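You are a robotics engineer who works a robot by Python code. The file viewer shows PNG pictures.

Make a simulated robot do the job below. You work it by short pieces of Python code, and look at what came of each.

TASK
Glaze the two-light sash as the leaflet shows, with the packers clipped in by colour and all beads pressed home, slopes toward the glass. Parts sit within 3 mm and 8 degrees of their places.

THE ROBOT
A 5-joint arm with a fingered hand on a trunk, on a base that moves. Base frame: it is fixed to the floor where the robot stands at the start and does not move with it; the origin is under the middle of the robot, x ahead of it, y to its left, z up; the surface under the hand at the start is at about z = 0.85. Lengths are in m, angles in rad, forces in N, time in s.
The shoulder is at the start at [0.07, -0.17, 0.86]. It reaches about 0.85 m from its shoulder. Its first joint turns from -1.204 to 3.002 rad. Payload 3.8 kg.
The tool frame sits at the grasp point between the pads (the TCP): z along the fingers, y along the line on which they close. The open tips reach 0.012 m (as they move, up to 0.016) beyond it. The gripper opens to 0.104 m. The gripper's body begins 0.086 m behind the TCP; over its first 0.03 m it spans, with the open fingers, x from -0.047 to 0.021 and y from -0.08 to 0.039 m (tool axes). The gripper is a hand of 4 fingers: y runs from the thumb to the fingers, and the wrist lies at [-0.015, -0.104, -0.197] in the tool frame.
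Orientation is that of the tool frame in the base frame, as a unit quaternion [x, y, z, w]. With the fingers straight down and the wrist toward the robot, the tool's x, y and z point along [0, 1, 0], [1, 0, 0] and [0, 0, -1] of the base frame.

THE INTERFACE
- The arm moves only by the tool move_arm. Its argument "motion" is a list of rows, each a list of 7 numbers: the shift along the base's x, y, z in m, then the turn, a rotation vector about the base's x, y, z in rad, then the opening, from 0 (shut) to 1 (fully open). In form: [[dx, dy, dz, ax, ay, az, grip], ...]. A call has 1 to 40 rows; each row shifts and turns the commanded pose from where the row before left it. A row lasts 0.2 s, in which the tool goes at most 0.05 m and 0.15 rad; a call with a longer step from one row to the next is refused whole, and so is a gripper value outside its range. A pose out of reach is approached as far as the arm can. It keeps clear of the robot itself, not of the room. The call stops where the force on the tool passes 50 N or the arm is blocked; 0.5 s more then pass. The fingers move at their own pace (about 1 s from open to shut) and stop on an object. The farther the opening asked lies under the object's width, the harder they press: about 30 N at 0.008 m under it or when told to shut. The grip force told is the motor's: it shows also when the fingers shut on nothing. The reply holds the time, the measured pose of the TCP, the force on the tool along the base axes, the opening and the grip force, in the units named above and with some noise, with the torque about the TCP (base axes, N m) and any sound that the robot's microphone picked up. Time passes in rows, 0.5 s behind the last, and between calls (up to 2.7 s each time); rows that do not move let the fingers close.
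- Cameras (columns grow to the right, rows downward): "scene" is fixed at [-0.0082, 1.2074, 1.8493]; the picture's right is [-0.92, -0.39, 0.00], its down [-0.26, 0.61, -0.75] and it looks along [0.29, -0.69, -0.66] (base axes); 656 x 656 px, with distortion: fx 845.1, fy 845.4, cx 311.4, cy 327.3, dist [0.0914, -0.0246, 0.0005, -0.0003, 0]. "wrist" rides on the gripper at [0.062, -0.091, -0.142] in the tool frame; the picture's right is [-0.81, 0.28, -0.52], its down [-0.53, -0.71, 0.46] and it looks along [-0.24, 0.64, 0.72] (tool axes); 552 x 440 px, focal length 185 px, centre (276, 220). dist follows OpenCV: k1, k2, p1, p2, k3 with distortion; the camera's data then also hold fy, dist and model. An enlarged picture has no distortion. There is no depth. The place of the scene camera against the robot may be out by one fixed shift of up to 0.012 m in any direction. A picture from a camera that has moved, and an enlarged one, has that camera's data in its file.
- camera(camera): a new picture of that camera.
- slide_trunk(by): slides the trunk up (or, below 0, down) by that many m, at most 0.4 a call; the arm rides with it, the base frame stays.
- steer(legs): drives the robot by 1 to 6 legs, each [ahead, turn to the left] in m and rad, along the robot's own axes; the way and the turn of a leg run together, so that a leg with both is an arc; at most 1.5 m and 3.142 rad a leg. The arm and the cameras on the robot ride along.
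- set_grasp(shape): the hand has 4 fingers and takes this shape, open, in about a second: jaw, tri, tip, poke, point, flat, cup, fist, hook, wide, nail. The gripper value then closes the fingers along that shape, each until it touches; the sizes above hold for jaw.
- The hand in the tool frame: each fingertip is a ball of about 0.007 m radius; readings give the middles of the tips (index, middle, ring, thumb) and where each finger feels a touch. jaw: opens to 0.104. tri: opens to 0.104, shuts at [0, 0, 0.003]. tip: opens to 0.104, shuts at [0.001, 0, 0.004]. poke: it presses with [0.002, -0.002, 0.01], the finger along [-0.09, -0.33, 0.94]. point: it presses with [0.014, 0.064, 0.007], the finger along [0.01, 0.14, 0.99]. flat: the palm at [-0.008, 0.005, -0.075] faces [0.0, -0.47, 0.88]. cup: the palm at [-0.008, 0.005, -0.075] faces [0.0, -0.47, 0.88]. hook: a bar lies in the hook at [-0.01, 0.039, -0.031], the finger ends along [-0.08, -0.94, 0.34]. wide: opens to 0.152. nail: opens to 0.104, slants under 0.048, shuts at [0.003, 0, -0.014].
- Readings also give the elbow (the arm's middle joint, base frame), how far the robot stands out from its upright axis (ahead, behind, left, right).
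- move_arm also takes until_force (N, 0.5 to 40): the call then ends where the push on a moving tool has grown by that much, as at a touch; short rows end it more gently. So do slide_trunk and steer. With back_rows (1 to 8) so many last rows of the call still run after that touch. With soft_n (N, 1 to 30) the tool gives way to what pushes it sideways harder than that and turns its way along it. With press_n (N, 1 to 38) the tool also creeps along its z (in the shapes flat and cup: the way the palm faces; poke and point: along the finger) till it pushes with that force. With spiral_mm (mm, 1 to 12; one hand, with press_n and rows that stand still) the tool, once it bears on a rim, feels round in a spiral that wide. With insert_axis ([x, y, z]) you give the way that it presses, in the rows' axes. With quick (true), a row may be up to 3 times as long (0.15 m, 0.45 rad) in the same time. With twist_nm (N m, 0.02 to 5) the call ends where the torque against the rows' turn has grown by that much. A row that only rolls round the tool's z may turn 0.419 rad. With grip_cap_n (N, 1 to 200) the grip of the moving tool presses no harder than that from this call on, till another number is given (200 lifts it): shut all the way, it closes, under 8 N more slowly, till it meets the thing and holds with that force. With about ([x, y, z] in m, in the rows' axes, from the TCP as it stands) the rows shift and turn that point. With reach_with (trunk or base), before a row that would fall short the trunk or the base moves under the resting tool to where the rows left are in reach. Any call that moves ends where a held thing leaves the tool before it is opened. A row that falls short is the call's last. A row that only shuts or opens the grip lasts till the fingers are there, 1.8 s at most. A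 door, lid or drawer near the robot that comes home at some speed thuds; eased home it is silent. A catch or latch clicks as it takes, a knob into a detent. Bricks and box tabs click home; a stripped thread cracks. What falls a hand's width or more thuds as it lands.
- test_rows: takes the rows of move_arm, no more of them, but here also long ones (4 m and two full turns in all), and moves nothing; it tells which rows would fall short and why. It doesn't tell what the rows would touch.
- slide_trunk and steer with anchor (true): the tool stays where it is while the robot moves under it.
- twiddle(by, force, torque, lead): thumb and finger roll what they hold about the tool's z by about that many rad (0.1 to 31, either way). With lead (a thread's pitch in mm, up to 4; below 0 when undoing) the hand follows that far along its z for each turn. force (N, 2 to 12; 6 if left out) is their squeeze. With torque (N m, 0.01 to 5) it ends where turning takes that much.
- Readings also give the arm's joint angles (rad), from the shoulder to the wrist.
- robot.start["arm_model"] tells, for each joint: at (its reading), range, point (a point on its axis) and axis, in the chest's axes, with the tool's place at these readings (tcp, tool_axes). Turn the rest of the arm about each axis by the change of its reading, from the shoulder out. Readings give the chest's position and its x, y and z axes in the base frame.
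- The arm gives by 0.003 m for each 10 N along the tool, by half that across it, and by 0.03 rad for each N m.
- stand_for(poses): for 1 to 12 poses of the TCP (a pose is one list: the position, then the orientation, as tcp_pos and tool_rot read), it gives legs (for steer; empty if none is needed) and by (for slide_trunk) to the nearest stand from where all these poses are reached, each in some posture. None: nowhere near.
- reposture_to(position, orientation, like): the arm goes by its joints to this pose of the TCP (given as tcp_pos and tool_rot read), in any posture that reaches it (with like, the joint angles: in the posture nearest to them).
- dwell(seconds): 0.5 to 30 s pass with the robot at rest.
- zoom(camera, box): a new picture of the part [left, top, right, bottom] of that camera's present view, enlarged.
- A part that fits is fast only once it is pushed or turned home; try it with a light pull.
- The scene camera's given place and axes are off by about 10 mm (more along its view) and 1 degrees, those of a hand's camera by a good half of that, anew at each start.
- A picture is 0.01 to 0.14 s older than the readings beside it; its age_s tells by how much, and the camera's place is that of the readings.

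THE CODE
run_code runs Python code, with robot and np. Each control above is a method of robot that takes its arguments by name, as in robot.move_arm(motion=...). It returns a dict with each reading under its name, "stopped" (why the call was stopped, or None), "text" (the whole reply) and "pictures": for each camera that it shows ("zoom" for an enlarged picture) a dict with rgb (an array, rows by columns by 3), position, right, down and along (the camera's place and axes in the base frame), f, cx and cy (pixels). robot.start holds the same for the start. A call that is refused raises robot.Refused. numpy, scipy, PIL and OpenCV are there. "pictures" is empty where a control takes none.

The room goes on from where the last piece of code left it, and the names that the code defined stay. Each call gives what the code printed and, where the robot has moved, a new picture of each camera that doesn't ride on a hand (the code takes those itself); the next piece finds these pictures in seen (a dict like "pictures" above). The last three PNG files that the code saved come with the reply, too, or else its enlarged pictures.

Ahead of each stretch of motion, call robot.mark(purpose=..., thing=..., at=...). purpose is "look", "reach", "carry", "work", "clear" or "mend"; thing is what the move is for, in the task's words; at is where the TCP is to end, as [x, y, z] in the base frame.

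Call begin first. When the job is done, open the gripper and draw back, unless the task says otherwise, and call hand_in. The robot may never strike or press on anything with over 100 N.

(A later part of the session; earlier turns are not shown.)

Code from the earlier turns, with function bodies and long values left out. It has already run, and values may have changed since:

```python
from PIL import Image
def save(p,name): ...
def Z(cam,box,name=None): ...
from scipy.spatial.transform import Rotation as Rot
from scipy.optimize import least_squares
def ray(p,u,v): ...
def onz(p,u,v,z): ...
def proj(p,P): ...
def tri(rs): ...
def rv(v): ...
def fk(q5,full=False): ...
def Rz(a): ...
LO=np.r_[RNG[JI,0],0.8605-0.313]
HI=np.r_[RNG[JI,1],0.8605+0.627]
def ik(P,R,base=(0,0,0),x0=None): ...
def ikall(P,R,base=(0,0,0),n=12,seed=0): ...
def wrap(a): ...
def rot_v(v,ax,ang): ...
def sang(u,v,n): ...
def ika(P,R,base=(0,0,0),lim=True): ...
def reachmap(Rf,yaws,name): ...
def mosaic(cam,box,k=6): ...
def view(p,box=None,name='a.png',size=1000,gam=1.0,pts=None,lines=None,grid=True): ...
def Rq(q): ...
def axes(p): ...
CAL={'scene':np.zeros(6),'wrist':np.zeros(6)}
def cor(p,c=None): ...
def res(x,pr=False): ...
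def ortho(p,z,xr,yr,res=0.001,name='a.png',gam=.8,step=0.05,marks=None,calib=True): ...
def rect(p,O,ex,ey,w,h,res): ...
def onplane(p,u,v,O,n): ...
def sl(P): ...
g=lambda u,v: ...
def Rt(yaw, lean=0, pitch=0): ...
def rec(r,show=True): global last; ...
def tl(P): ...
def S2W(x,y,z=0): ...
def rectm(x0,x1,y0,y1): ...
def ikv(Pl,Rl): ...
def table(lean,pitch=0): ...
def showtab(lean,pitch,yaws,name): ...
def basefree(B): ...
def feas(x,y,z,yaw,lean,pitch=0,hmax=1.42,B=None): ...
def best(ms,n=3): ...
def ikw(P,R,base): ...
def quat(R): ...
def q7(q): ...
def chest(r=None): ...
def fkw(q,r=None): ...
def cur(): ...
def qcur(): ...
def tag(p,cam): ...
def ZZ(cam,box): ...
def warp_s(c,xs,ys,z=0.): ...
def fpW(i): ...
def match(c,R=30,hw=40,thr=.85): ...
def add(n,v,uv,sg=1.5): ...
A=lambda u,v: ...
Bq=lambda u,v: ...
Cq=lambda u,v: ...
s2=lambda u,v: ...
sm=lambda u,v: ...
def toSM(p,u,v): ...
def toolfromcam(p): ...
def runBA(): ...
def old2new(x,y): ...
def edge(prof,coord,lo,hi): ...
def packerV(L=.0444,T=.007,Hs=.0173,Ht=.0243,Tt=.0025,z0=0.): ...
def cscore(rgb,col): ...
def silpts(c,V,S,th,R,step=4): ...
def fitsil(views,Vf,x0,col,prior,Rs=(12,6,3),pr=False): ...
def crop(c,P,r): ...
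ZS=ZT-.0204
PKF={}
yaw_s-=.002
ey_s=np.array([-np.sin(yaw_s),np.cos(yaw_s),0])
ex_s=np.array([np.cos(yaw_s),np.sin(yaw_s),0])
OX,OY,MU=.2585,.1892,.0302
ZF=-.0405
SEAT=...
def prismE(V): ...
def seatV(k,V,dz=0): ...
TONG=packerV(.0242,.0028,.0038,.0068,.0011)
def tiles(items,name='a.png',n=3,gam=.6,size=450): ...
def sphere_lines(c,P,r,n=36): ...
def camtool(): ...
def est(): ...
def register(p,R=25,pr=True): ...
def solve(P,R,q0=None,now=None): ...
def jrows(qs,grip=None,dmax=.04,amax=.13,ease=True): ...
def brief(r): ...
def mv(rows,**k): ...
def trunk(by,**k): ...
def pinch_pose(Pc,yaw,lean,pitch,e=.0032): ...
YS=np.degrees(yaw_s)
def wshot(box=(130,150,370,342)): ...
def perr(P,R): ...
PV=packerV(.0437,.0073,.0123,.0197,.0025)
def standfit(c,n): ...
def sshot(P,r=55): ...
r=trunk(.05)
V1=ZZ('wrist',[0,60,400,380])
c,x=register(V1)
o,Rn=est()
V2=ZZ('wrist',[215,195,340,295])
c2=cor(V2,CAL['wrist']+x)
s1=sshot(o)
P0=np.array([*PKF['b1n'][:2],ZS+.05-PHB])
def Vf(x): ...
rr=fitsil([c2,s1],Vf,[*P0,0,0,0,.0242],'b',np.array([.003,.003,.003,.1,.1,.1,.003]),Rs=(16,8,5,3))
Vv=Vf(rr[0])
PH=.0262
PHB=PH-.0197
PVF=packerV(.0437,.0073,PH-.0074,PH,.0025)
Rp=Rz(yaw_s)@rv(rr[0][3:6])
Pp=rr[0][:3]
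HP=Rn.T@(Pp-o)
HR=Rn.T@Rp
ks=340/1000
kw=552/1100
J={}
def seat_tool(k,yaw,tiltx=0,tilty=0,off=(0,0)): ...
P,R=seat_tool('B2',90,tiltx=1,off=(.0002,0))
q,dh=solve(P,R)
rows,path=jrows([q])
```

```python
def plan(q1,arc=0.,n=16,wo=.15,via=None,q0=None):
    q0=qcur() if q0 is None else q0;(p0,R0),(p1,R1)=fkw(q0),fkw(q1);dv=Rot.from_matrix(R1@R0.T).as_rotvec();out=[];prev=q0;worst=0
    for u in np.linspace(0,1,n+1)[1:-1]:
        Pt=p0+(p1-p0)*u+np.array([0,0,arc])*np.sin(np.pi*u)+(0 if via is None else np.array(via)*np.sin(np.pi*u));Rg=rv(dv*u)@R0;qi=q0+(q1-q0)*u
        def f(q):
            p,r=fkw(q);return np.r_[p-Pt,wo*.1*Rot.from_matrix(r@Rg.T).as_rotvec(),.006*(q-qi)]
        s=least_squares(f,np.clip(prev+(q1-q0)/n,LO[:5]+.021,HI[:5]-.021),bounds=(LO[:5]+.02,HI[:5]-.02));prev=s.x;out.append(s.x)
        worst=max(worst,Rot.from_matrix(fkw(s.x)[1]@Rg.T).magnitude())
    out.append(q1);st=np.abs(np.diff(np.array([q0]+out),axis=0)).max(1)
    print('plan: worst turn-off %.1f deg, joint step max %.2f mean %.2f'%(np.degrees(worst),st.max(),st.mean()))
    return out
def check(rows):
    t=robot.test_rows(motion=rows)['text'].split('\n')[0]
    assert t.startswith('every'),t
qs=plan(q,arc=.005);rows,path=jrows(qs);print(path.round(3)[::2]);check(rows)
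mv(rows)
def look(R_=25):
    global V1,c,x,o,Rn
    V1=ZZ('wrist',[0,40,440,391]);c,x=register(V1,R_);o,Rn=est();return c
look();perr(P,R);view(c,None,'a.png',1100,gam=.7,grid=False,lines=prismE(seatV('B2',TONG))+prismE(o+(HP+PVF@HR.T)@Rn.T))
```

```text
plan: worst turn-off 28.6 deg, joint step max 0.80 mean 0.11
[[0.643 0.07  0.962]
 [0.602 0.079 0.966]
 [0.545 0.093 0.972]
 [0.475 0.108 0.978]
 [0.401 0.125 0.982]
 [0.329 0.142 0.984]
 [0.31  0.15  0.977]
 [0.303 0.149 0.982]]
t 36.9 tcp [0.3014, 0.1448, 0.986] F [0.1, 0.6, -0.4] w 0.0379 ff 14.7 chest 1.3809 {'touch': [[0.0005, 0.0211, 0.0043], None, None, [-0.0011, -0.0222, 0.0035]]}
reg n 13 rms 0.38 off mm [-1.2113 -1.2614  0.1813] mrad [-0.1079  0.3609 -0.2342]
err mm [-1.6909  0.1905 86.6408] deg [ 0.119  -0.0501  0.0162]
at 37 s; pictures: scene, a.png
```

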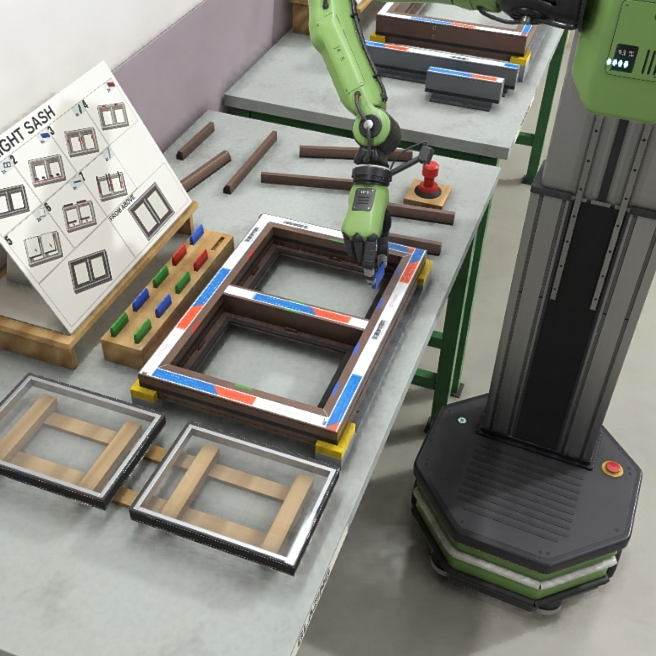

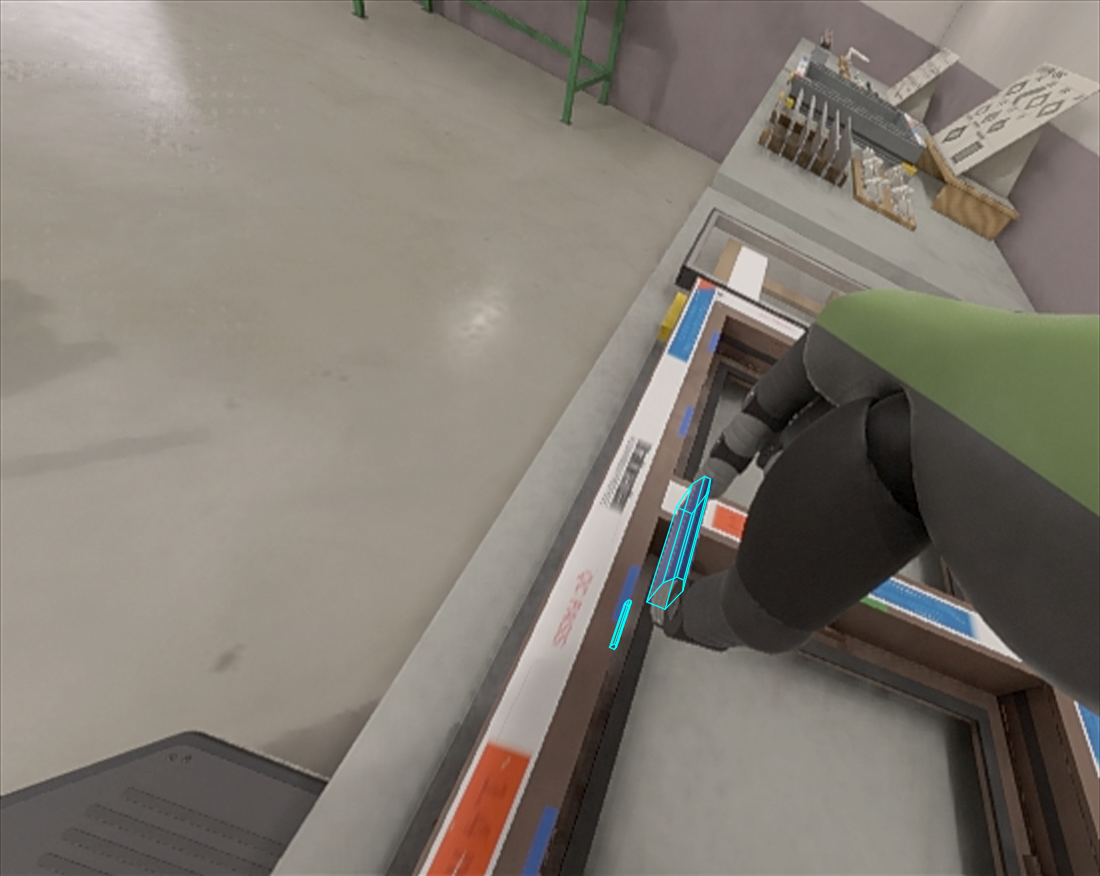

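```python
def plan(q1,zmin=None,n=14,wo=.3,q0=None,arc=0.,pr=True):
    q0=qcur() if q0 is None else q0;(p0,R0),(p1,R1)=fkw(q0),fkw(q1);dv=Rot.from_matrix(R1@R0.T).as_rotvec();U=np.linspace(0,1,n+1)[1:-1]
    zl=np.minimum(p0[2],p1[2]) if zmin is None else zmin
    def f(x):
        Q=np.vstack([q0,x.reshape(-1,5),q1]);r=[(np.diff(Q,2,axis=0)*.25).ravel(),(np.diff(Q,axis=0)*.03).ravel()]
        for u,q in zip(U,Q[1:-1]):
            p,Rr=fkw(q);Pt=p0+(p1-p0)*u
            zt=min(zl+arc*np.sin(np.pi*u),p0[2]+u*.25,p1[2]+(1-u)*.25)
            r+=[(p-Pt)[:2]*.15,[min(p[2]-zt,0)*4],wo*.1*Rot.from_matrix(Rr@(rv(dv*u)@R0).T).as_rotvec()]
        return np.concatenate(r)
    x0=np.clip(q0+(q1-q0)*U[:,None],LO[:5]+.021,HI[:5]-.021)
    s=least_squares(f,x0.ravel(),bounds=(np.tile(LO[:5]+.02,n-1),np.tile(HI[:5]-.02,n-1)),max_nfev=40);Q=np.vstack([s.x.reshape(-1,5),q1])
    T=[fkw(q) for q in Q];w=max(Rot.from_matrix(t[1]@(rv(dv*u)@R0).T).magnitude() for t,u in zip(T,U));tl_=max(np.arccos(-t[1][2,2]) for t in T);st=np.abs(np.diff(np.vstack([q0,Q]),axis=0)).max(1)
    if pr: print('plan: turn-off %.1f deg, max tilt %.1f, zmin %.3f, step max %.2f mean %.2f, side %.3f'%(np.degrees(w),np.degrees(tl_),min(t[0][2] for t in T),st.max(),st.mean(),max(np.linalg.norm((t[0]-p0-(p1-p0)*u)[:2]) for t,u in zip(T,U))))
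    return list(Q)
trunk(-.0405)
def look2(R_=20,box=(180,170,380,330)):
    global V1,c,x,o,Rn
    V1=tag(mosaic('wrist',list(box),k=3),'wrist') if 0 else ZZ('wrist',[100,100,400,440]);c,x=register(V1,R_);o,Rn=est();return c
def inhand(col,scene=True,pr=True,wprior=1.):
    global c2,s1,HP,HR,Pp,Rp
    V2=ZZ('wrist',[215,195,340,295]);c2=cor(V2,CAL['wrist']+x);vs=[c2]
    if scene: s1=sshot(o);vs.append(s1)
    P0=o+Rn@HP;R0=Rn@HR;Vf=lambda z:z[:3]+PVF@(R0@rv(z[3:6])).T
    z,n,e=fitsil(vs,Vf,[*P0,0,0,0],col,np.array([.001,.001,.001,.03,.03,.03])*wprior,Rs=(12,6,3));Pp=z[:3];Rp=R0@rv(z[3:6])
    if pr: print('in hand change mm',(Pp-P0)*1e3,'deg',np.degrees(z[3:]),n,'%.2f'%e)
    return Pp,Rp
def seaterr(k,yaw):
    xx,yy,a=SEAT[k];e=sl(Pp)-[xx,yy,ZF];print('packer vs seat (sash frame) mm',e*1e3,'deg',np.degrees(Rot.from_matrix(Rz(yaw_s+np.radians(yaw-90)).T@Rp).as_rotvec()));return e
look2();perr(P,R);inhand('b',False);seaterr('B2',90);inhand('b');seaterr('B2',90)
E=prismE(Pp+PVF@Rp.T)
view(c2,None,'a.png',1000,gam=.7,grid=False,lines=E+[(S2W(-OX,0),S2W(-OX,OY)),(S2W(-OX,OY),S2W(0,OY))]);view(s1,[160,130,500,470],'b.png',1000,gam=.7,grid=False,lines=E+[(S2W(-OX,0),S2W(-OX,OY)),(S2W(-OX,OY),S2W(0,OY))])
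```

```text
t 38.0 tcp [0.3013, 0.1458, 0.944] F [0.5, 0.1, 0.3] w 0.0379 ff 15.0 chest 1.3399 {'touch': [[0.0, 0.0213, 0.0046], None, None, [-0.0008, -0.0226, 0.0037]]}
reg n 10 rms 0.31 off mm [-0.774  -0.8394 -1.1883] mrad [-0.295   0.1568  0.2548]
err mm [-2.0249  0.6806 45.8   ] deg [0.0066 0.0883 0.0944]
in hand change mm [ 0.5233  1.0191 -0.487 ] deg [ 2.582   0.7515 -0.2588] [108] 0.30
packer vs seat (sash frame) mm [-1.3085  1.7191 45.3184] deg [ 3.5891  0.8449 -0.1606]
in hand change mm [0.3799 0.367  0.3802] deg [-0.1902  1.282  -0.6497] [104, 75] 0.41
packer vs seat (sash frame) mm [-1.4616  1.0692 46.1857] deg [ 0.8162  1.3764 -0.5446]
at 38 s; pictures: scene, a.png, b.png
```

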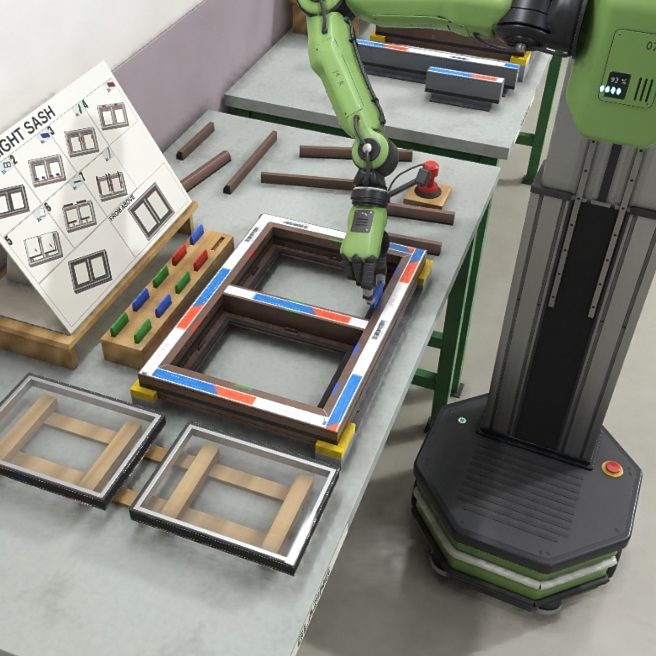

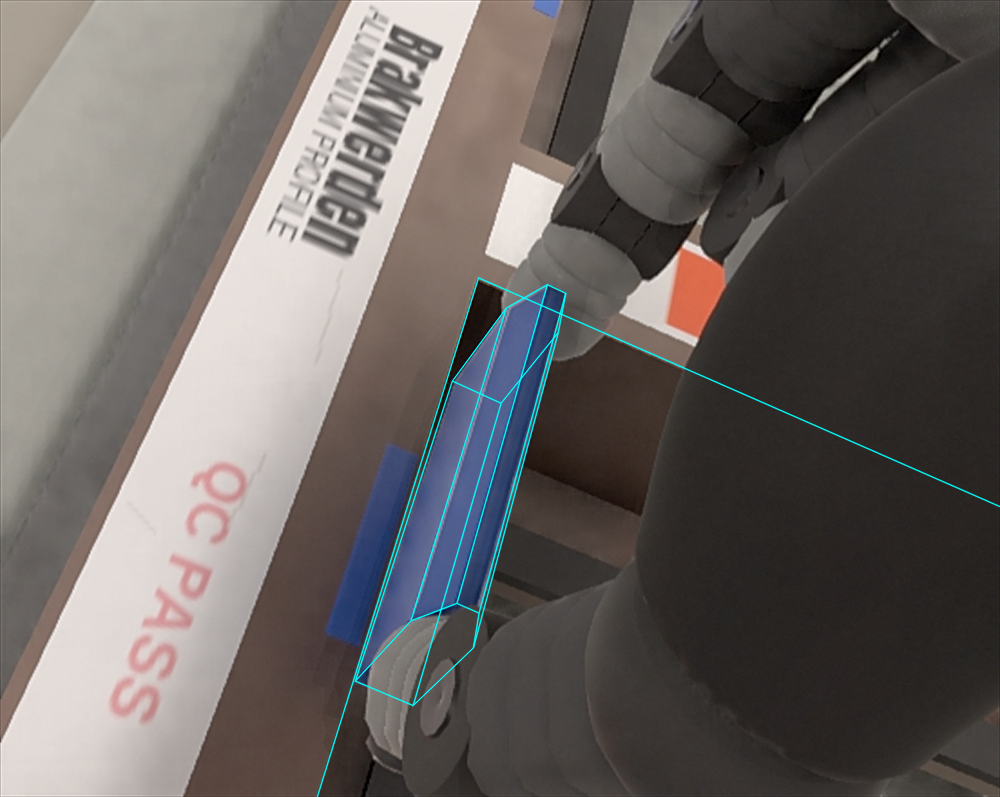

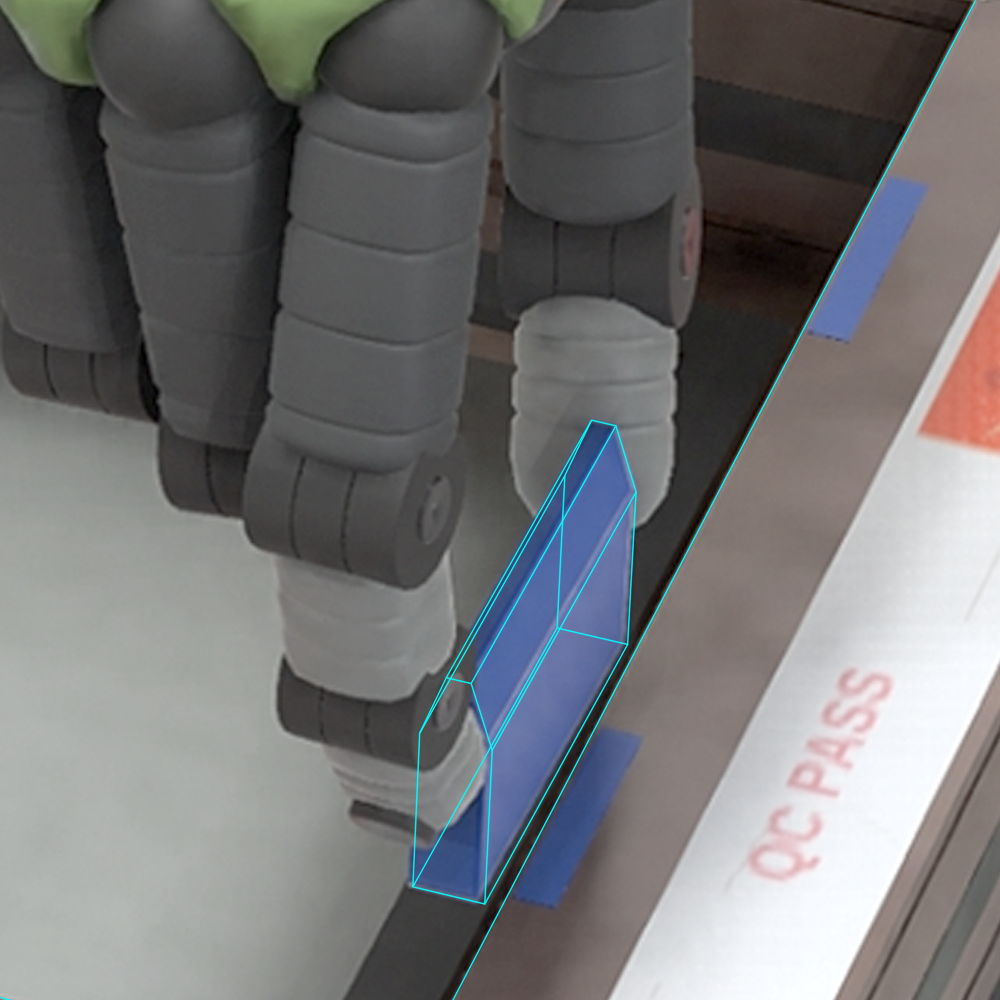

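```python
def nudge(d,dR=None,pr=True):
    o_,R_=est();q,dh=solve(o_+np.array([d[0],d[1],0]),R_ if dR is None else dR@R_,now=(o_,R_));rows,path=jrows([q]);mv(rows);return -dh
dz=nudge(ex_s*.0015-ey_s*.0012);print(dz)
look2();inhand('b');e=seaterr('B2',90)
```

```text
t 38.5 tcp [0.3041, 0.1445, 0.9427] F [0.5, 0.2, -0.1] w 0.0379 ff 15.2 chest 1.3399 {'touch': [[-0.0003, 0.0209, 0.0043], None, None, [-0.0007, -0.0233, 0.0027]]}
-0.0023402245987083803
reg n 10 rms 0.41 off mm [-1.6964 -0.8724 -0.0071] mrad [-0.0258  0.3273  1.3694]
in hand change mm [0.3817 0.3266 0.3719] deg [-0.1973  0.9796 -0.8439] [107, 75] 0.39
packer vs seat (sash frame) mm [ 0.4178 -0.5608 43.5754] deg [ 0.7809  0.9378 -0.8468]
at 39 s; pictures: scene, 237_zoom.png, 239_zoom.png, 240_zoom.png
```

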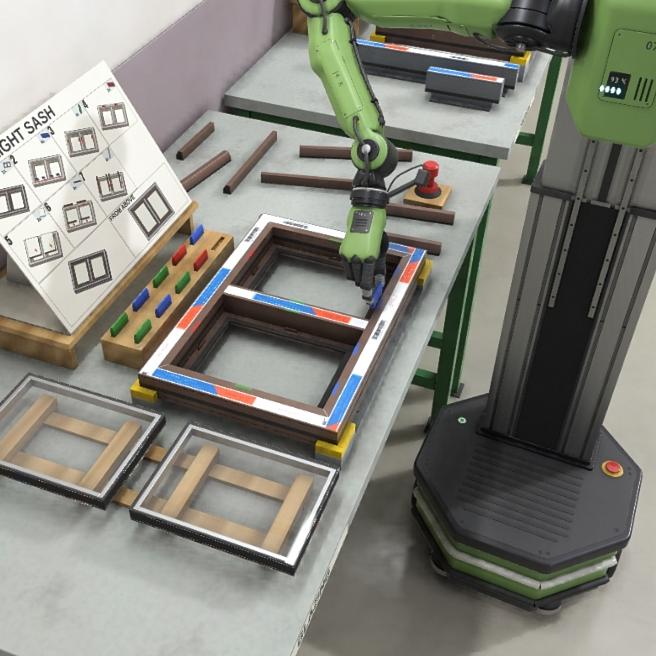

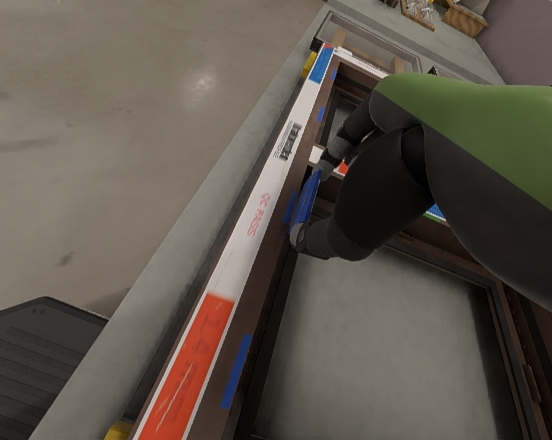

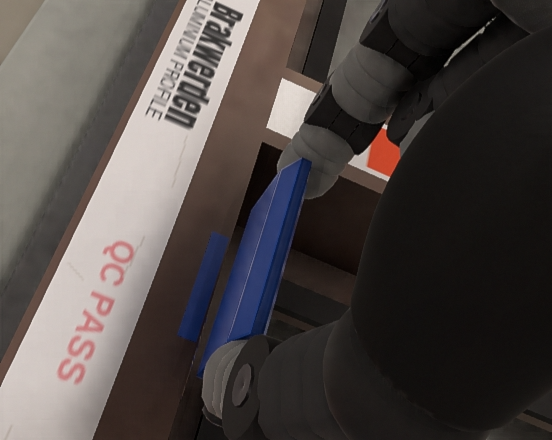

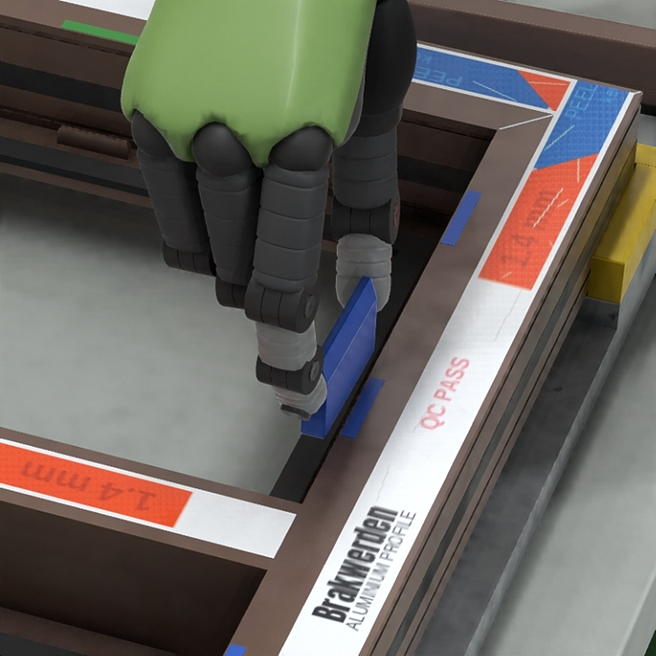

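```python
robot.mark(purpose='work',thing='blue packer',at=P.tolist())
h0=last['chest position'][2]
r=trunk(-e[2]-.002,until_force=5);print(r['text'])
look2();Pp=o+Rn@HP;Rp=Rn@HR;seaterr('B2',90)
V2=ZZ('wrist',[215,195,340,295]);c2=cor(V2,CAL['wrist']+x);s1=sshot(o);E=prismE(Pp+PVF@Rp.T)
view(c2,None,'a.png',900,gam=.6,grid=False,lines=E);view(s1,[160,130,500,470],'b.png',900,gam=.6,grid=False,lines=E)
```

```text
t 42.0 tcp [0.3038, 0.1442, 0.8984] F [0.9, -0.1, 2.8] w 0.0378 ff 15.2 chest 1.2962 {'stopped': 'the force on the tool changed by as much as was asked; the commanded pose is now the measured one', 'touch': [[0.0003, 0.0216, 0.0038], None, None, [0.0013, -0.0227, 0.003]], 'heard': 'snap'}
time_s: 42.0
tcp_pos: [0.3038, 0.1442, 0.8984]
tool_rot: [0.007, 0.995, 0.026, -0.099]
contact_force: [0.9, -0.1, 2.8]
torque: [0.0, 0.04, 0.01]
gripper_width: 0.0378
finger_force: 15.2
shape: tip
fingertips: [[-0.0004, 0.0257, 0.0046], [-0.0095, -0.0027, -0.0578], [-0.0249, -0.0035, -0.0659], [0.0, -0.0272, 0.0039]]
touch: [[0.0003, 0.0216, 0.0038], -, -, [0.0013, -0.0227, 0.003]]
joint angles: [-0.874, 1.517, 0.0, 2.255, 0.0, -0.517, 1.623]
elbow: [0.5028, -0.1371, 1.2616]
trunk travel left (down, up): [-0.748, 0.192]
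robot x, y, heading: [-0.0104, -0.1911, 1.533]
stands out: [0.396, 0.272, 0.309, 0.578]
chest position: [-0.0063, -0.1925, 1.2962]
chest axes: [[0.0354, 0.9994, 0.0], [-0.9994, 0.0354, 0.0002], [0.0002, 0.0, 1.0]]
heard: snap
stopped: the force on the tool changed by as much as was asked; the commanded pose is now the measured one
reg n 11 rms 0.36 off mm [-0.297  -1.3657 -0.3477] mrad [0.1353 0.0794 0.3709]
packer vs seat (sash frame) mm [ 0.0732 -0.4764 -0.4556] deg [0.8432 0.0355 0.0999]
at 42 s; pictures: scene, a.png, b.png
```

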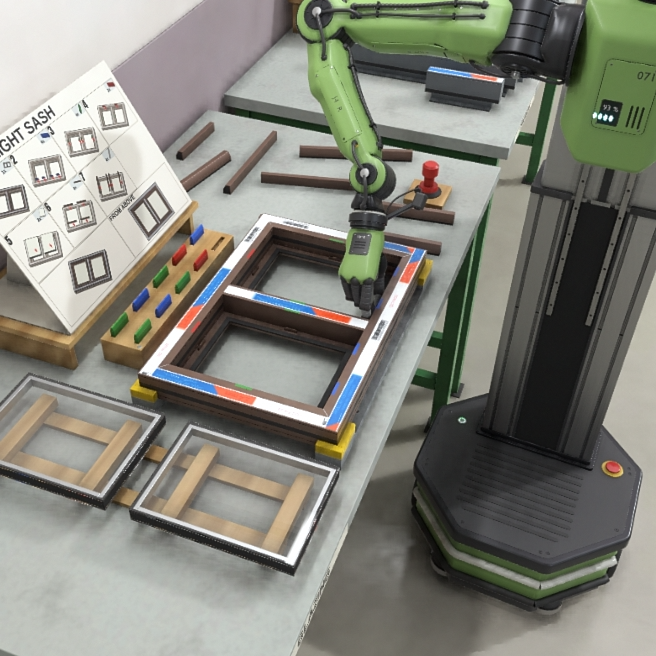

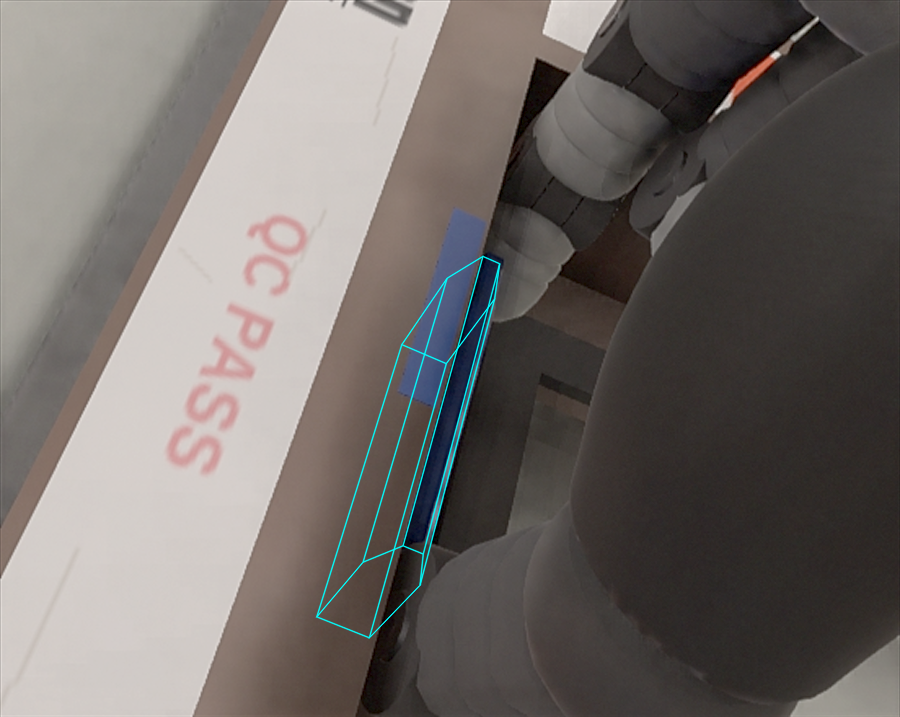

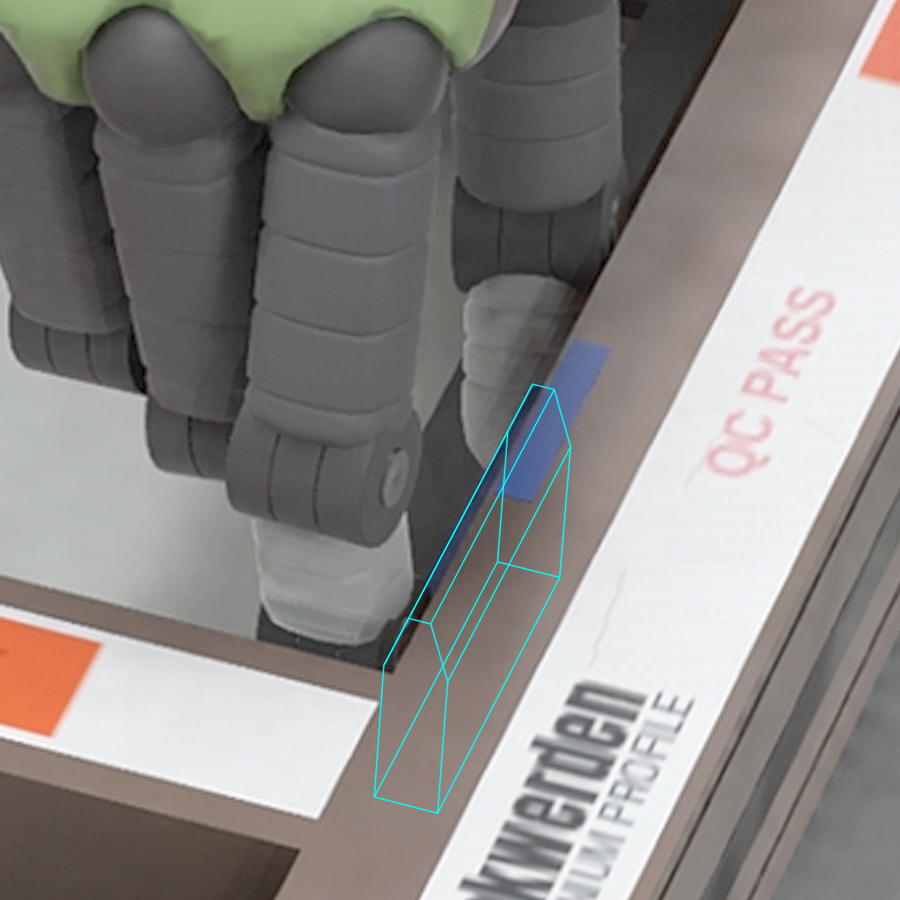

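```python
r=trunk(.004,until_force=5);print(r['contact_force'],r.get('mean force'))
```

```text
t 43.1 tcp [0.3032, 0.1455, 0.9002] F [0.8, -0.7, 0.4] w 0.0377 ff 15.5 chest 1.2983 {'stopped': 'the force on the tool changed by as much as was asked; the commanded pose is now the measured one', 'touch': [[0.0003, 0.0218, 0.005], None, None, [0.0, -0.0235, 0.0029]], 'heard': 'pop'}
[0.8, -0.7, 0.4] None
at 43 s; pictures: scene
```

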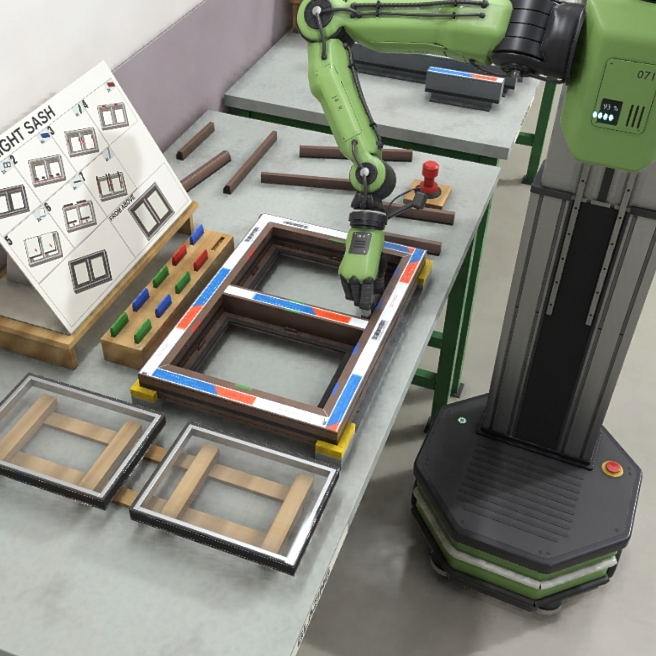

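```python
robot.mark(purpose='mend',thing='blue packer',at=P.tolist())
r=trunk(-.005,until_force=6)
```

```text
t 44.2 tcp [0.3029, 0.1444, 0.8985] F [1.3, -0.4, 4.0] w 0.0377 ff 15.3 chest 1.2962 {'stopped': 'the force on the tool changed by as much as was asked; the commanded pose is now the measured one', 'touch': [[0.0007, 0.022, 0.0045], None, None, [0.0003, -0.0232, 0.0029]]}
at 44 s; pictures: scene
```

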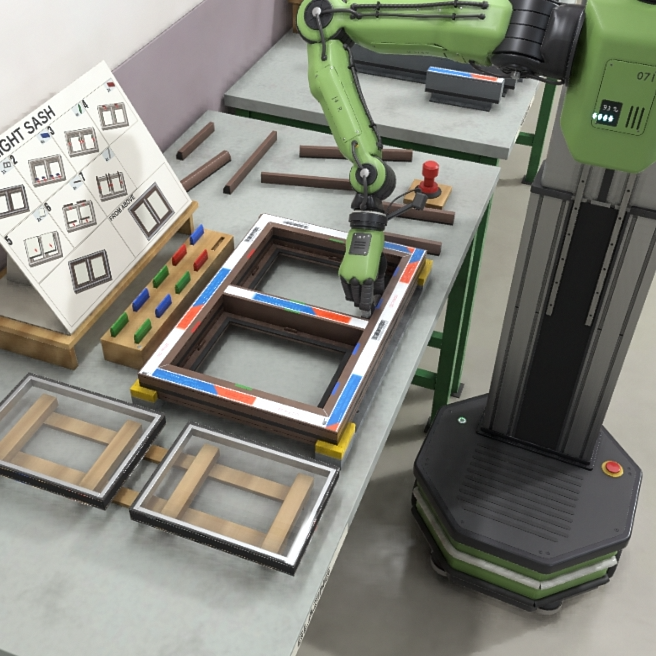

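```python
r=trunk(-.003,until_force=8)
```

```text
t 45.3 tcp [0.3031, 0.1461, 0.8978] F [3.0, -1.2, 6.8] w 0.0382 ff 15.4 chest 1.2920 {'stopped': 'the force on the tool changed by as much as was asked; the commanded pose is now the measured one', 'touch': [[0.0007, 0.0206, 0.0043], None, None, [-0.0006, -0.0239, 0.0032]]}
at 45 s; pictures: scene
```

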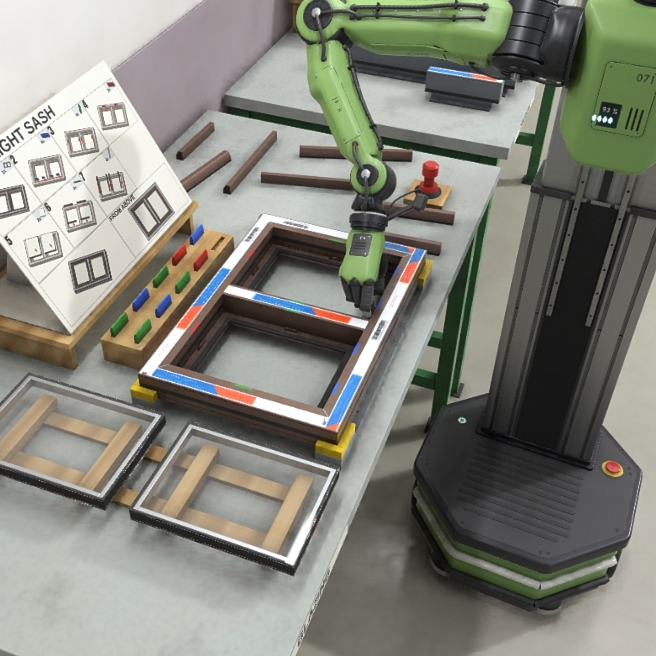

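```python
r=trunk(.015)
look2();inhand('b',False,wprior=.5);e=seaterr('B2',90)
view(c2,None,'a.png',900,gam=.6,grid=False,lines=prismE(Pp+PVF@Rp.T))
```

```text
t 46.2 tcp [0.3044, 0.1451, 0.9119] F [0.8, 0.7, 0.0] w 0.0378 ff 15.2 chest 1.3089 {'touch': [[0.0007, 0.0209, 0.0044], None, None, [0.0015, -0.0225, 0.0025]]}
reg n 13 rms 0.43 off mm [-2.3402 -0.4843 -0.0932] mrad [0.2506 0.3033 0.9946]
in hand change mm [-2.3104  0.2597  0.175 ] deg [ 0.3469  5.8361 -1.242 ] [72] 0.60
packer vs seat (sash frame) mm [-1.803   0.9083 13.1332] deg [ 1.2979  5.7505 -1.2012]
at 46 s; pictures: scene, a.png
```

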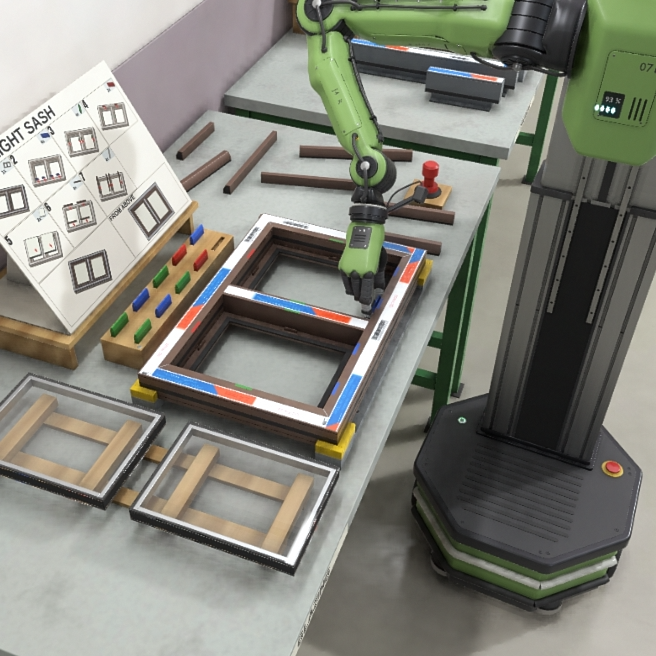

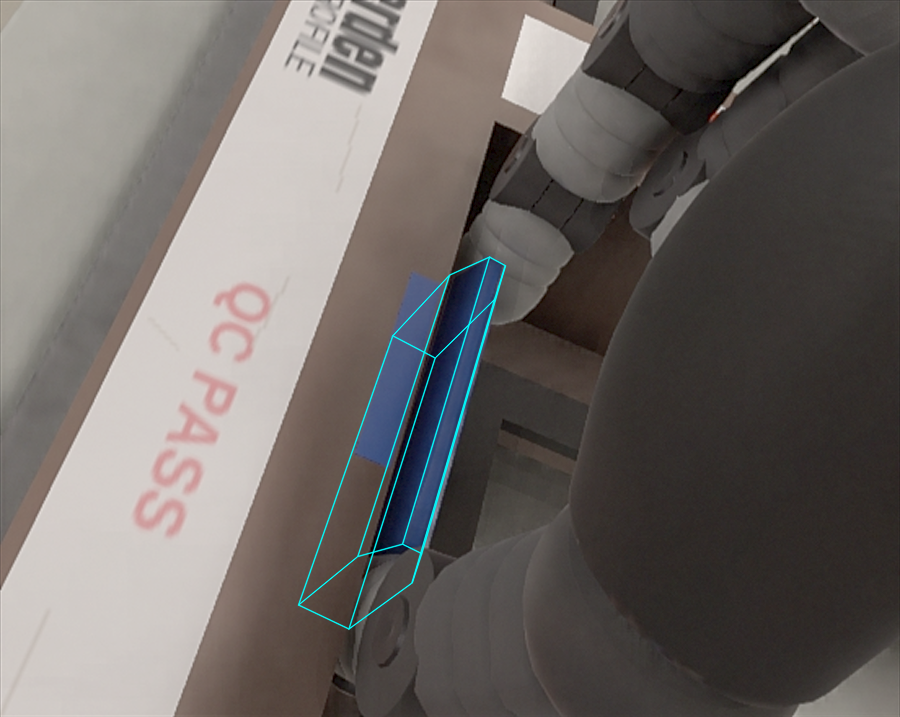

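```python
Pp=o+Rn@HP;Rp=Rn@HR;e=seaterr('B2',90)
r=trunk(-e[2]-.004,until_force=5)
look2();Pp=o+Rn@HP;Rp=Rn@HR;e=seaterr('B2',90)
```

```text
packer vs seat (sash frame) mm [ 0.5033  0.614  12.9582] deg [ 0.9505 -0.0958 -0.0079]
t 47.9 tcp [0.303, 0.1452, 0.8974] F [2.5, -1.4, 4.6] w 0.038 ff 14.6 chest 1.2937 {'stopped': 'the force on the tool changed by as much as was asked; the commanded pose is now the measured one', 'touch': [[0.0004, 0.0216, 0.005], None, None, [0.0008, -0.0233, 0.0027]], 'heard': 'snap'}
reg n 12 rms 0.38 off mm [-1.2443 -0.6034 -0.3714] mrad [0.3003 0.1539 0.8498]
packer vs seat (sash frame) mm [-0.1914  0.5473 -0.8962] deg [ 0.9471 -0.0094  0.1093]
at 48 s; pictures: scene, 260_zoom.png
```

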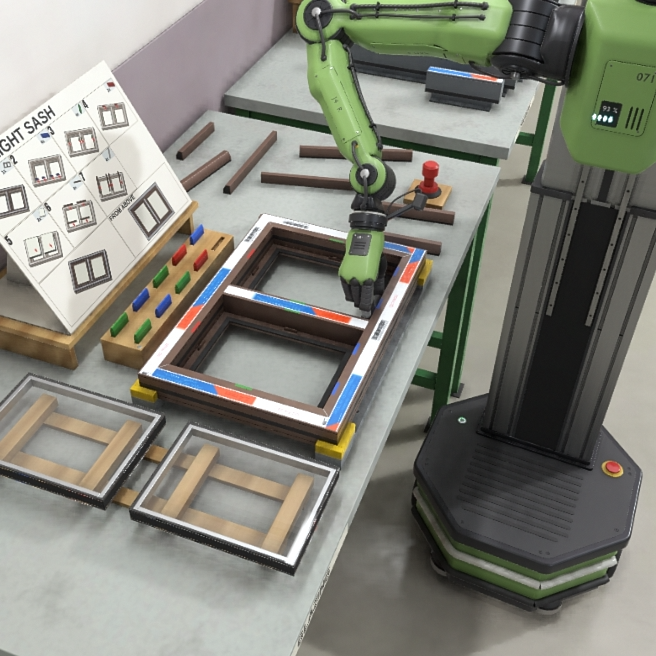

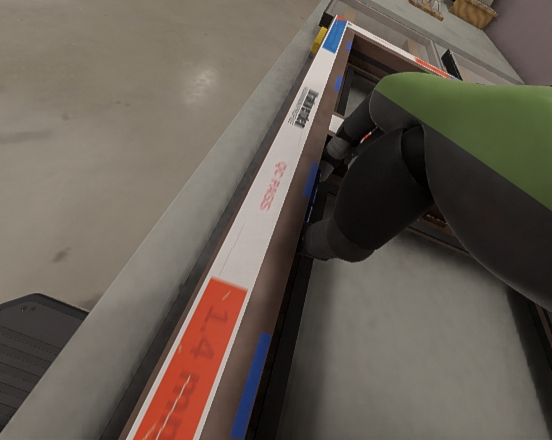

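```python
robot.mark(purpose='clear',thing='blue packer',at=(P+[0,0,.06]).tolist())
r=mv([[0,0,0,0,0,0,.48]]);print(r['fingertips'],r.get('touch'))
assert 'heard' not in r or 'pop' not in r['heard']
V2=ZZ('wrist',[215,195,340,295]);view(V2,None,'a.png',900,gam=.6,grid=False)
```

```text
t 49.7 tcp [0.3018, 0.146, 0.899] F [0.0, -0.5, -0.7] w 0.0494 ff 0.2 chest 1.2936 {'mean force': [1.17, -0.83, 1.51], 'touch': [[0.0025, 0.0453, -0.0177], None, None, [0.0062, -0.0341, 0.0042]]}
[[-0.0001, 0.0311, 0.0042], [-0.0089, -0.0042, -0.0487], [-0.0245, -0.007, -0.0558], [-0.0008, -0.0341, 0.0031]] [[0.0025, 0.0453, -0.0177], None, None, [0.0062, -0.0341, 0.0042]]
at 50 s; pictures: scene, a.png
```

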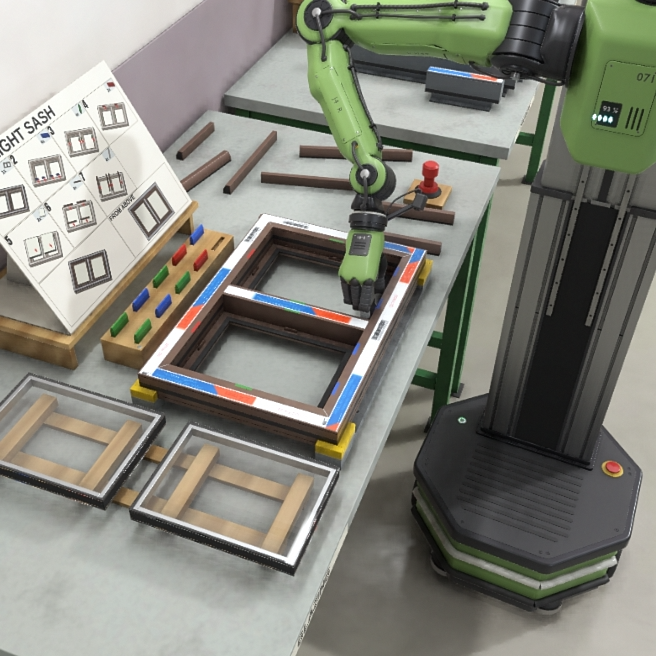

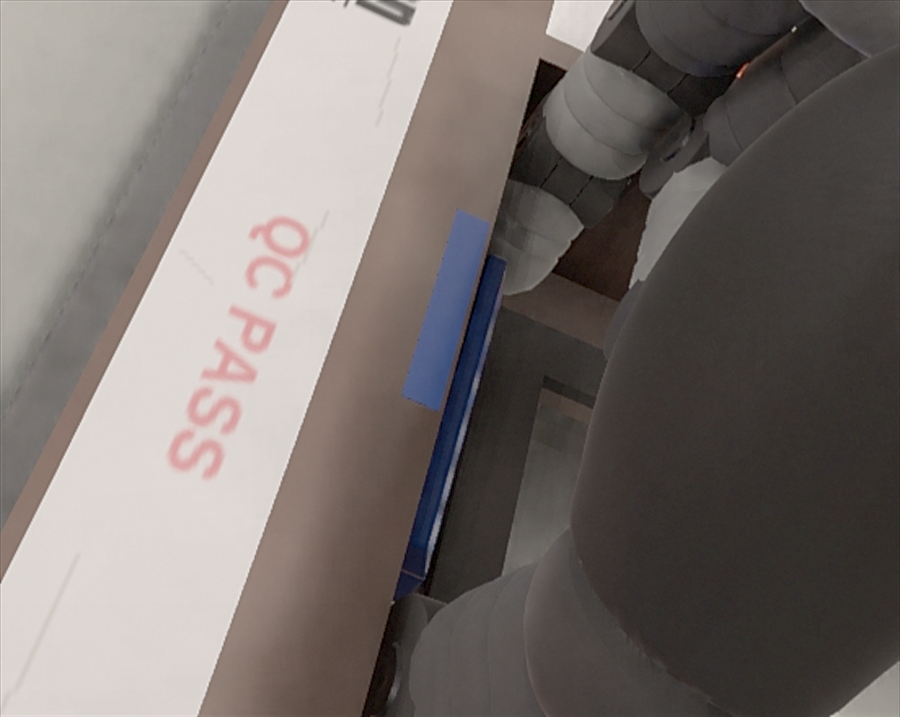

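```python
def goto(P,R,clear=.03,zmin=.955,lift=0.,grip=None,wo=.3,q0=None,liftmark=None):
    """trunk up as far as needed (at least lift), then arm to the posture over P"""
    q,dh=solve(P,R,q0=q0);up=max(lift,dh+clear)
    assert last['chest position'][2]+up<HI[5]+.001,('trunk',last['chest position'][2]+up)
    if up>.004: 
        r=trunk(up)
        if 'pop' in str(r.get('heard')): raise RuntimeError('pop')
    if liftmark: liftmark()
    q,dh=solve(P,R,q0=q);qs=plan(q,zmin=min(zmin,fkw(qcur())[0][2]+.03),wo=wo);rows,path=jrows(qs,grip=grip);check(rows)
    r=mv(rows);assert r['stopped'] is None;return r
def aim(P,R,tol=(.0006,.0015),axis=None):
    look();o_,R_=perr(P,R);d=P-o_;a=R[:,1].copy();a[2]=0;a/=np.linalg.norm(a);b=np.array([a[1],-a[0],0]);dz=d[2]
    if abs(d@b)>tol[0] or abs(d@a)>tol[1] or Rot.from_matrix(R@R_.T).magnitude()>.012:
        nudge(d,R@R_.T);look();o_,R_=perr(P,R);dz=P[2]-o_[2]
    return dz
P,R=pinch_pose([*PKF['b1f'][:2],ZS+.0118],90+YS,10,-4.5)
goto(P,R,lift=.055,liftmark=lambda:robot.mark(purpose='reach',thing='blue packer',at=P.tolist()))
dz=aim(P,R)
view(c,None,'a.png',1100,gam=.7,grid=False,lines=prismE(seatV('B2',PVF))+prismE(np.array([*PKF['b1f'][:2],ZS])+PV@Rz(yaw_s).T))
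```

```text
t 50.9 tcp [0.3025, 0.1453, 0.9524] F [-0.6, -0.2, -0.1] w 0.0507 ff 0.1 chest 1.3483 {}
plan: turn-off 10.3 deg, max tilt 18.8, zmin 0.955, step max 0.17 mean 0.12, side 0.075
t 54.1 tcp [0.6886, 0.0735, 1.0033] F [0.3, -0.4, 0.4] w 0.0506 ff 0.1 chest 1.3487 {}
reg n 15 rms 0.37 off mm [ 0.3627 -0.9935  0.7455] mrad [0.1721 1.268  1.0445]
err mm [ 0.7116  0.2173 90.4063] deg [-0.007  -0.0743  0.1357]
t 54.7 tcp [0.6858, 0.071, 1.0006] F [1.1, -0.1, -0.5] w 0.0506 ff 0.1 chest 1.3487 {}
reg n 15 rms 0.34 off mm [-0.4224 -1.6665  0.9823] mrad [-0.1982  0.5892  0.8123]
err mm [-0.0514 -0.496  88.2944] deg [-0.0782  0.029   0.1148]
at 55 s; pictures: scene, a.png
```

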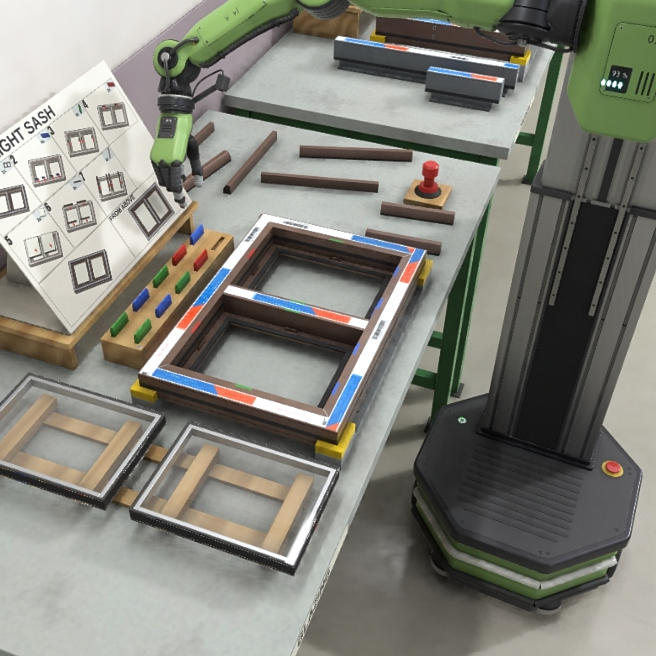

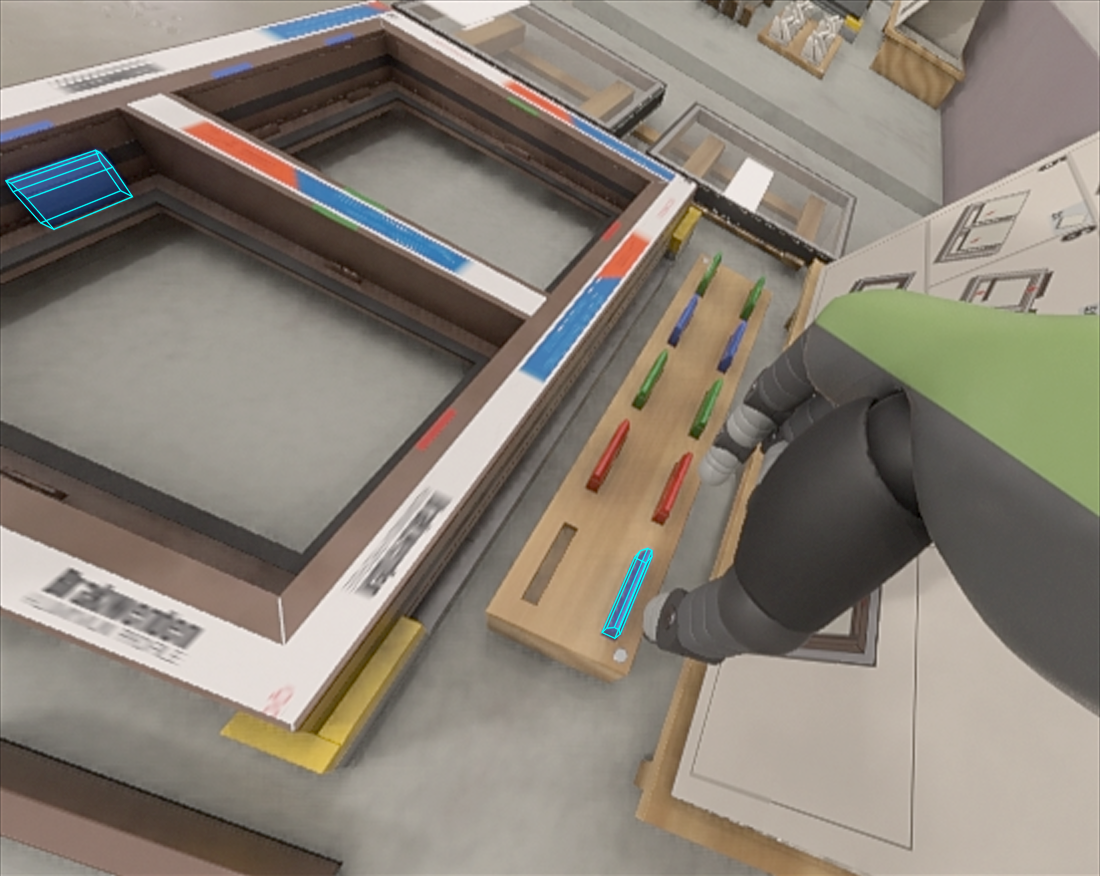

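```python
def grab(n,dz,P,R,k,name):
    global HP,HR
    r=trunk(dz,until_force=3)
    r=mv([[0,0,0,0,0,0,.30]],grip_cap_n=15);assert .034<r['gripper_width']<.044,r['gripper_width']
    robot.mark(purpose='carry',thing=name,at=(S2W(*SEAT[k][:2],ZF+.02)).tolist())
    HP=R.T@(np.array([*PKF[n][:2],ZS-PHB])-P);HR=R.T@Rz(yaw_s)
def measure_hand(col):
    global HP,HR
    look();Pp,Rp=inhand(col,True,wprior=2.);HP=Rn.T@(Pp-o);HR=Rn.T@Rp
    print('ball offset from the mid-plane, height:',(HR.T@(np.array([0,-.001,.0036])-HP))*1e3)
    E=prismE(Pp+PVF@Rp.T);a=view(c2,None,None,750,gam=.7,grid=False,lines=E);b=view(s1,[160,130,500,470],None,a.shape[0],gam=.7,grid=False,lines=E)
    Image.fromarray(np.hstack([a,b[:a.shape[0]]])).save('a.png')
grab('b1f',dz,P,R,'B1','blue packer')
P2,R2=seat_tool('B1',90);q,dh=solve(P2,R2);print(q,dh)
trunk(max(.05,dh+.047));measure_hand('b')
```

```text
t 60.7 tcp [0.6875, 0.0723, 0.9128] F [-0.5, 0.9, 0.7] w 0.0506 ff 0.1 chest 1.2616 {}
t 61.6 tcp [0.6876, 0.0722, 0.9127] F [0.3, -0.4, -0.4] w 0.04 ff 14.6 chest 1.2616 {'mean force': [-0.14, 0.06, -0.06], 'touch': [[0.0005, 0.0214, 0.0042], None, None, [-0.0002, -0.0223, 0.0014]]}
[-1.0471  1.3255  2.2148 -0.4637  1.3745] 0.09651639706609819
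t 63.9 tcp [0.6883, 0.0716, 1.0556] F [-0.8, -0.4, -1.0] w 0.0379 ff 15.5 chest 1.4044 {'touch': [[0.0011, 0.022, 0.0041], None, None, [-0.0004, -0.0221, 0.0022]]}
reg n 13 rms 0.39 off mm [-0.4475 -0.7611 -0.4448] mrad [-0.0858  0.4302  0.4513]
in hand change mm [ 0.1217 -2.2155 -0.595 ] deg [-5.6833  0.0656  1.9976] [98, 79] 0.21
ball offset from the mid-plane, height: [ 2.9164 -0.4703 19.0391]
at 64 s; pictures: scene, a.png
```

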